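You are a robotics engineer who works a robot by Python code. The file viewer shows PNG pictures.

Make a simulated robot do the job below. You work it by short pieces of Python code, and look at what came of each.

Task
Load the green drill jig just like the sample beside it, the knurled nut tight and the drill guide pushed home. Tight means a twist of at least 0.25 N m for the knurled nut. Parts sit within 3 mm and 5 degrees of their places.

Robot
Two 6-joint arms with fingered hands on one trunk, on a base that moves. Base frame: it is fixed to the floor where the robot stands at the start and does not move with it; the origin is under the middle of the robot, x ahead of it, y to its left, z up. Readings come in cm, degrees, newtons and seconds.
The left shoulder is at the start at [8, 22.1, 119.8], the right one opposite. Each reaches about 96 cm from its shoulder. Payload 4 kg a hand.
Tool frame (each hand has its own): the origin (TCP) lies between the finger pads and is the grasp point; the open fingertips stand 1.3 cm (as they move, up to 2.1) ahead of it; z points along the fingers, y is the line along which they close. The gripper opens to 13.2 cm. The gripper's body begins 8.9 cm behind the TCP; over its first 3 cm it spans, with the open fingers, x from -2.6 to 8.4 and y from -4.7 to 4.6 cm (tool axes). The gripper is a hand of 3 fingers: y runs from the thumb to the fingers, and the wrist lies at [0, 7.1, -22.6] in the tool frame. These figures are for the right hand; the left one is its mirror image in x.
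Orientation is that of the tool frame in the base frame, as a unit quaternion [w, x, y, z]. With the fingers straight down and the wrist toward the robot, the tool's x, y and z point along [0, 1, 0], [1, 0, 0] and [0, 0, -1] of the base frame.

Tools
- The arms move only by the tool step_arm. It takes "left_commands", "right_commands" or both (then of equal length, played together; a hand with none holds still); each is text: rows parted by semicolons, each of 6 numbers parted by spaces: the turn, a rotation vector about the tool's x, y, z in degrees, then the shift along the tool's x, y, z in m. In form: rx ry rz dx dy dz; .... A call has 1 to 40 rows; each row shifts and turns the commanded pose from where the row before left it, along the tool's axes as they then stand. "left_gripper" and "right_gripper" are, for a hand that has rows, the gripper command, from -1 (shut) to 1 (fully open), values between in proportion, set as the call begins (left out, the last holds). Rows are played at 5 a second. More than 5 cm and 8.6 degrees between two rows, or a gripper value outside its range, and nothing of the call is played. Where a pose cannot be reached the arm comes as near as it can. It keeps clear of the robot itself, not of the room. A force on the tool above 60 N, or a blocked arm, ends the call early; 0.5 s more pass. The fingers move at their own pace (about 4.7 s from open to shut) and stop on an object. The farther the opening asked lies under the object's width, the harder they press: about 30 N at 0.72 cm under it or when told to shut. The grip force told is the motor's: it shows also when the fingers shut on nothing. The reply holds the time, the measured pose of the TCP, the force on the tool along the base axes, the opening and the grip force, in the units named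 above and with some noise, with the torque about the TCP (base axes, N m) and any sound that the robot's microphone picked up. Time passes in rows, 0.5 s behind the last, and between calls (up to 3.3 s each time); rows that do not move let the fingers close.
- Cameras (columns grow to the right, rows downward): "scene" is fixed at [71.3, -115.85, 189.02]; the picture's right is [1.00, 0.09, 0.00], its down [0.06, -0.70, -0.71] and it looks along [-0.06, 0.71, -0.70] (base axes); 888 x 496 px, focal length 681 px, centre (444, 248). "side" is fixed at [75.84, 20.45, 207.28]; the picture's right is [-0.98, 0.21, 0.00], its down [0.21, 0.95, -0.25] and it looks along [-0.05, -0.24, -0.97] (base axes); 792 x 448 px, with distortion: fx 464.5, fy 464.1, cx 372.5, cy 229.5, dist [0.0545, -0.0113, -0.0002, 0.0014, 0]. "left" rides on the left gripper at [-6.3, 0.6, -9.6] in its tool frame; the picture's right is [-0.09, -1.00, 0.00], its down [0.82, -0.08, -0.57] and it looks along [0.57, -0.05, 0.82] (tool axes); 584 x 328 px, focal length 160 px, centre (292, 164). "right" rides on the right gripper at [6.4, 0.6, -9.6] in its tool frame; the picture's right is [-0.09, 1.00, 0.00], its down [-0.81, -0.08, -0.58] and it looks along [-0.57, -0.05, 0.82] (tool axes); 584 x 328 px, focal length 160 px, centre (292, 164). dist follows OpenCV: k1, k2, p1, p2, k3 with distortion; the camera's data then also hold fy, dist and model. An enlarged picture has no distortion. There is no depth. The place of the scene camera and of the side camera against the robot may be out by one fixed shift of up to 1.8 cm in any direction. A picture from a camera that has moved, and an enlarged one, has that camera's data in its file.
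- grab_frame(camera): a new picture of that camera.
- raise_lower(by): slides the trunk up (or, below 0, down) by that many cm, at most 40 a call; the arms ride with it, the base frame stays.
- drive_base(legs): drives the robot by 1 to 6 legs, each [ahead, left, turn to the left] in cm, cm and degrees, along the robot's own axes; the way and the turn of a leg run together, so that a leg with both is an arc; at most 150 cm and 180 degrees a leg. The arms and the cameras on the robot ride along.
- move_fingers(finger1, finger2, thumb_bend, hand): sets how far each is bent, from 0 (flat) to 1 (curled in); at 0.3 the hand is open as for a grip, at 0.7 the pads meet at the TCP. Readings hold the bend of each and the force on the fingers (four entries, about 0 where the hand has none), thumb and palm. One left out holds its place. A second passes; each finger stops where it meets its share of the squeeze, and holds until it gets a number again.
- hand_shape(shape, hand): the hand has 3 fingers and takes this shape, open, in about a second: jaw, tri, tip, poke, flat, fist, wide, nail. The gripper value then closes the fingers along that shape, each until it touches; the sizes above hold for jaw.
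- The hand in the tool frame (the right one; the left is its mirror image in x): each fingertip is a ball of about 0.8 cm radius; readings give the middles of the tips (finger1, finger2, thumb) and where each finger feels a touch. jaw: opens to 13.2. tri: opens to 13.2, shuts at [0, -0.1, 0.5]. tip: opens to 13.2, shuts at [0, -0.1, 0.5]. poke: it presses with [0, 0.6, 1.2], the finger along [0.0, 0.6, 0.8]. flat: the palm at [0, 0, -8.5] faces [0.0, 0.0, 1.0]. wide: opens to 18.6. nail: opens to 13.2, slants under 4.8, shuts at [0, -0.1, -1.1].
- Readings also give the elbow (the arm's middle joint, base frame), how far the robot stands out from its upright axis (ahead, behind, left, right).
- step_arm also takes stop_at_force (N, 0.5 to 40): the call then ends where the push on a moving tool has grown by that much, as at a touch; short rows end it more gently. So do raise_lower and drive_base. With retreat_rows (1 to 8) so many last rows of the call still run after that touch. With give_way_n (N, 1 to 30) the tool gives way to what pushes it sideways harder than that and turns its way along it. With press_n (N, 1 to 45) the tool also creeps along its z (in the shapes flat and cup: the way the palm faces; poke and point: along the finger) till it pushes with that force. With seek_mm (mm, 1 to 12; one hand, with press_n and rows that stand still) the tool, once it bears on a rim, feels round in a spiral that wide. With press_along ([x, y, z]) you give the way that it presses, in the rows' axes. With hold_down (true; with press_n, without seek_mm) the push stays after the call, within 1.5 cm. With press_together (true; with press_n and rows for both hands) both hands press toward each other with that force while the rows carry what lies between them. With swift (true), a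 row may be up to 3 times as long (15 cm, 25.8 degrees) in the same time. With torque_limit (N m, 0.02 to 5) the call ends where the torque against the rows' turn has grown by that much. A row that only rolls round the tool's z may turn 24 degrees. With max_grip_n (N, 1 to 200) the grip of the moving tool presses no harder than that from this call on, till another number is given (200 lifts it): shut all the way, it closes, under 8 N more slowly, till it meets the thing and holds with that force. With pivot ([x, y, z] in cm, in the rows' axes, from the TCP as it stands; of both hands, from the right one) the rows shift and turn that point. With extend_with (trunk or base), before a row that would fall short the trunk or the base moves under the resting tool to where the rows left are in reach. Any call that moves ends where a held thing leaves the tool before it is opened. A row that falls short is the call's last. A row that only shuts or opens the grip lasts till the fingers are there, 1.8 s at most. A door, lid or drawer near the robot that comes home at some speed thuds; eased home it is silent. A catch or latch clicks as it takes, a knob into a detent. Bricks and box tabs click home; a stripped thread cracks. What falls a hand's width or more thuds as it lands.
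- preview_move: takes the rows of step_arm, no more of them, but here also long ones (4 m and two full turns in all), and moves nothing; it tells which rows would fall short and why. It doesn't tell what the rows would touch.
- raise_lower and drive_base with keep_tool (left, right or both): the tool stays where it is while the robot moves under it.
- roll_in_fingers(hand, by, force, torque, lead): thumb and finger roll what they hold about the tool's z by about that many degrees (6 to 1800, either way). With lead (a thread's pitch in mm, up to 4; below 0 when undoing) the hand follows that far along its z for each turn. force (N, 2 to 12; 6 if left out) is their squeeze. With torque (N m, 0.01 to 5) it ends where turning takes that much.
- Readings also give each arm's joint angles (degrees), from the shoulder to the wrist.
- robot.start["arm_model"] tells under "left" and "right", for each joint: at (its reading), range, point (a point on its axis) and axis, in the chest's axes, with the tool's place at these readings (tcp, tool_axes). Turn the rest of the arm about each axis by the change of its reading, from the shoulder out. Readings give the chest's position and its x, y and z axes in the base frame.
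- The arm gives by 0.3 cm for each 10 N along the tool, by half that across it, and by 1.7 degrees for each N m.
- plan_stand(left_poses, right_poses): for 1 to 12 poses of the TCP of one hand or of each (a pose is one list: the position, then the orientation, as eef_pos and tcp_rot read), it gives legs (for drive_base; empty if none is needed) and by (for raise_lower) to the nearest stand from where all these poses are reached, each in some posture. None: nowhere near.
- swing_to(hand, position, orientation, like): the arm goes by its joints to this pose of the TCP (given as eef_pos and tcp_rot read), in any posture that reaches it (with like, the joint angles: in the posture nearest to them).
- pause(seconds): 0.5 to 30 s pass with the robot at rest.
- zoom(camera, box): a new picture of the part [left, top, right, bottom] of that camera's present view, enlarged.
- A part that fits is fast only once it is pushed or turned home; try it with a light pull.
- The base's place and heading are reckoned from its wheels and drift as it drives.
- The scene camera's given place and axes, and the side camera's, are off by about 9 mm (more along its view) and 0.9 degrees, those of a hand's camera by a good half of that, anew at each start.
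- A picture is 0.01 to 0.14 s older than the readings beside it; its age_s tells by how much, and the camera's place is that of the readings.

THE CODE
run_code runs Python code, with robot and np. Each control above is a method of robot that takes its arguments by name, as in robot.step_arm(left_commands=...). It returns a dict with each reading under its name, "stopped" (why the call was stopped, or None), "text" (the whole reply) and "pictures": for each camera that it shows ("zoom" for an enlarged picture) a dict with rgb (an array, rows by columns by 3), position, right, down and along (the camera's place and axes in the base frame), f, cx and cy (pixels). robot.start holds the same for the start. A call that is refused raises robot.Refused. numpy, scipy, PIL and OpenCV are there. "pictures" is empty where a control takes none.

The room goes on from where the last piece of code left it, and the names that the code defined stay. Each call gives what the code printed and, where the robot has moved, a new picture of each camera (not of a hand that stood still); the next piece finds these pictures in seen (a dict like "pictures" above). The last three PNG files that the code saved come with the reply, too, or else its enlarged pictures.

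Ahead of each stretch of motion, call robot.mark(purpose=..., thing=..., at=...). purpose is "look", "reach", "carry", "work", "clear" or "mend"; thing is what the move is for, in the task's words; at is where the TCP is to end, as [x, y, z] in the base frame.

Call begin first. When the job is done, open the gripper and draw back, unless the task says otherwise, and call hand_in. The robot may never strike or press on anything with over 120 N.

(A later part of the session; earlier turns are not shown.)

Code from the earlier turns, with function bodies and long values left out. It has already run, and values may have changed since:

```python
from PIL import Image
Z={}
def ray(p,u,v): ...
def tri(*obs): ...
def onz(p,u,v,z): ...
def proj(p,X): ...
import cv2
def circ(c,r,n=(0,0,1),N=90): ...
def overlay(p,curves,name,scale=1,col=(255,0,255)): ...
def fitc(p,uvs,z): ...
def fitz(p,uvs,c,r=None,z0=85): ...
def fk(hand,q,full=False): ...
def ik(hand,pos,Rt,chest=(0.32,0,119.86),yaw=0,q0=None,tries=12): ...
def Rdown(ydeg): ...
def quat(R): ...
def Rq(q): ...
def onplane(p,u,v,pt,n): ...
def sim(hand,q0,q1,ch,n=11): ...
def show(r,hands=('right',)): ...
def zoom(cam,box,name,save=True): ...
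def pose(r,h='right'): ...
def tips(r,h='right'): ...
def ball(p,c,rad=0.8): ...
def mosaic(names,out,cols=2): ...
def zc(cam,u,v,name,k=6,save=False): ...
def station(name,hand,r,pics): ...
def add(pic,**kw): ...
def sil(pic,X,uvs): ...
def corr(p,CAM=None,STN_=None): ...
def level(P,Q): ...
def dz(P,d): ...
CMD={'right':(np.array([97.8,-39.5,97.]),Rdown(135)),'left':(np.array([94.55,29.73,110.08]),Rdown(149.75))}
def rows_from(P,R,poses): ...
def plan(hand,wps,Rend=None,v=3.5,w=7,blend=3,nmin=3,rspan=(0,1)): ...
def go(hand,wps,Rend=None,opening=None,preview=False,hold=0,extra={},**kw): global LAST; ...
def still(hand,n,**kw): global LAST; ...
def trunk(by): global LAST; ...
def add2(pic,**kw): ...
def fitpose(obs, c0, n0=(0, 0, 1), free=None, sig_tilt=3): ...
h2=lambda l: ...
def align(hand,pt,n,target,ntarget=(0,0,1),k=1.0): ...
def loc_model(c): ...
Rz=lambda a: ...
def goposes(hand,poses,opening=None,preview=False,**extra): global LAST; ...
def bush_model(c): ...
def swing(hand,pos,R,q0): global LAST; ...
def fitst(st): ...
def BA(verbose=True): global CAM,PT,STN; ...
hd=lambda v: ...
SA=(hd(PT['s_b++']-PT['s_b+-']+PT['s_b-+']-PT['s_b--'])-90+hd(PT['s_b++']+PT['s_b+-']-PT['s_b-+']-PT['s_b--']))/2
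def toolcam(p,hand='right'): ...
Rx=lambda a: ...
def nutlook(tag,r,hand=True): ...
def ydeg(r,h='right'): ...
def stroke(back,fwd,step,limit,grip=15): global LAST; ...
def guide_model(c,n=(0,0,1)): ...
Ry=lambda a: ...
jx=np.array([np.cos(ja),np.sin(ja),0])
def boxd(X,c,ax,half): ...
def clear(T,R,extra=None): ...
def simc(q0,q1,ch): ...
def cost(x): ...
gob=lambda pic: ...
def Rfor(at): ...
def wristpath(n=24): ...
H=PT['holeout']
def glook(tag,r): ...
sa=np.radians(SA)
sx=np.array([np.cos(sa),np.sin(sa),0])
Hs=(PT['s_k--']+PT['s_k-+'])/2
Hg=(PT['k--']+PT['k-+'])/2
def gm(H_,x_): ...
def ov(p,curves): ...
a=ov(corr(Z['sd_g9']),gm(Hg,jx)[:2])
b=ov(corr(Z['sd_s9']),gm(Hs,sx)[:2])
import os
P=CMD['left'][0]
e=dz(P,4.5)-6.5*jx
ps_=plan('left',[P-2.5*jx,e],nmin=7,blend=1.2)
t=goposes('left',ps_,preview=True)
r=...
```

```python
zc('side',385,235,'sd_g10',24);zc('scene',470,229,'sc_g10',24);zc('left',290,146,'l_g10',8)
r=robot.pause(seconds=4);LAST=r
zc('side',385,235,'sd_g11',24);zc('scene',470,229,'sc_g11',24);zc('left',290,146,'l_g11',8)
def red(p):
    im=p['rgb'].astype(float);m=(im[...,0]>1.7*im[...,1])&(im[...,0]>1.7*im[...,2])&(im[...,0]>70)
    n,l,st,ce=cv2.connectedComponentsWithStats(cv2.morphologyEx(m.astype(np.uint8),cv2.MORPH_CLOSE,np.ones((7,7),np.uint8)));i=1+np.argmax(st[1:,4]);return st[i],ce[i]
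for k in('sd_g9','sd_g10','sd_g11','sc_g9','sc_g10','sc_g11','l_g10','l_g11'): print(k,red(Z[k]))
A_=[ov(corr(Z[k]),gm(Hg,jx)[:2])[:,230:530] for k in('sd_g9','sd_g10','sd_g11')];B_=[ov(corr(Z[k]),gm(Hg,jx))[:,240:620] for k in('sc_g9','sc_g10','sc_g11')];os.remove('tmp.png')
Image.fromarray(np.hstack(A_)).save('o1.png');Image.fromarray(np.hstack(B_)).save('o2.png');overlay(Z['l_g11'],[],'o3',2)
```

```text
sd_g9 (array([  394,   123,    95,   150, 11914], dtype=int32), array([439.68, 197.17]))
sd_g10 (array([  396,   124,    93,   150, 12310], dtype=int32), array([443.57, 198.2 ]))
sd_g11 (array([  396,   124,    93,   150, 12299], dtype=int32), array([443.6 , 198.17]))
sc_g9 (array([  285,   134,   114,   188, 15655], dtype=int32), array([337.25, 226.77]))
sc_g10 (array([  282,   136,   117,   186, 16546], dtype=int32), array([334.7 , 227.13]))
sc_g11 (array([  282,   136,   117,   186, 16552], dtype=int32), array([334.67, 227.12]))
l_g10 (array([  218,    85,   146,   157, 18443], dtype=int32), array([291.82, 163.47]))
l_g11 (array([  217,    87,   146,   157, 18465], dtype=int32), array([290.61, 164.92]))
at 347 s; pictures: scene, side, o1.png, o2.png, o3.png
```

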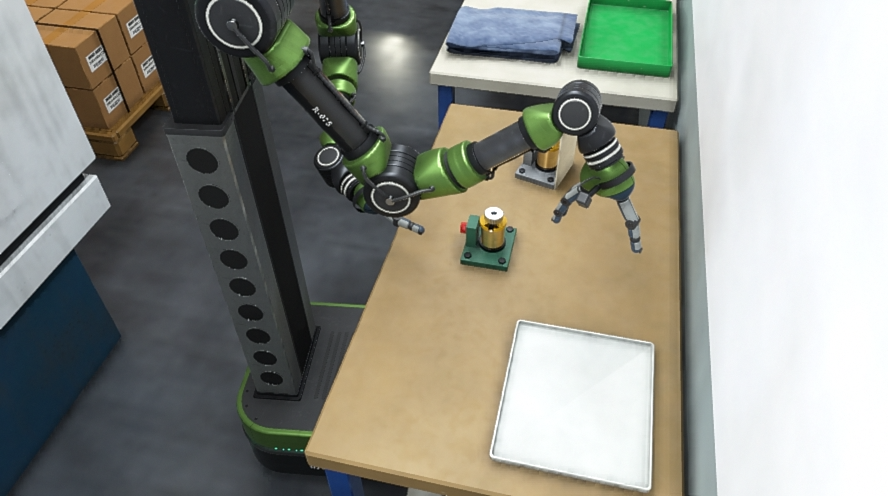

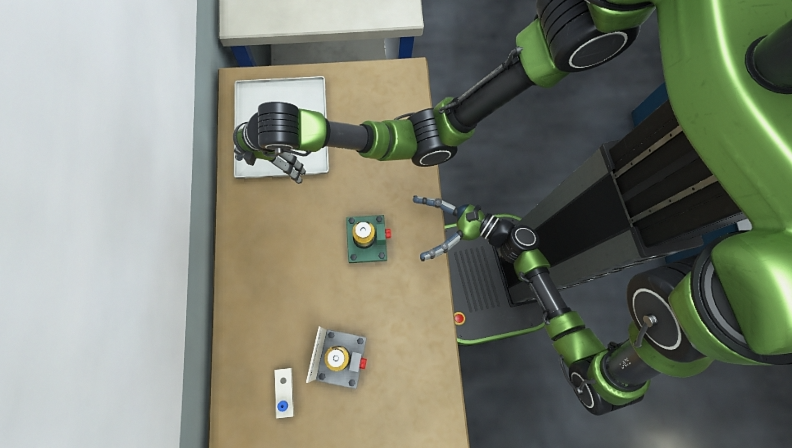

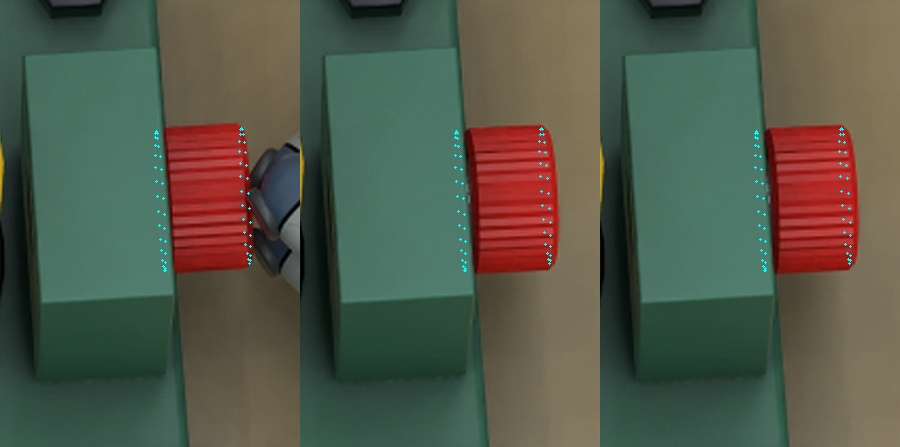

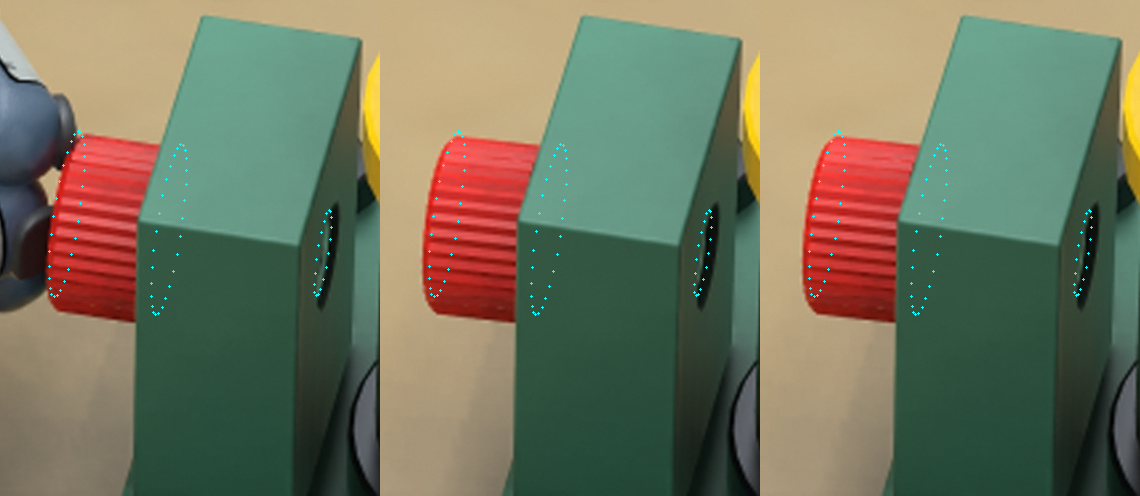

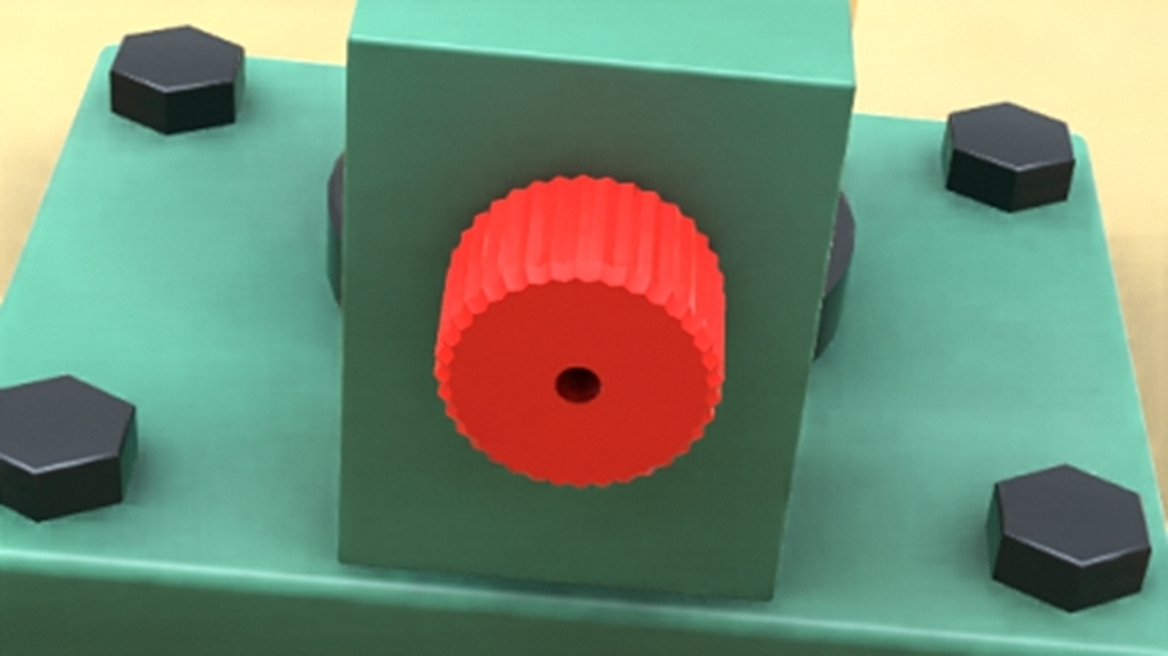

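Request:
hand_in()

```text
Handed in.
```

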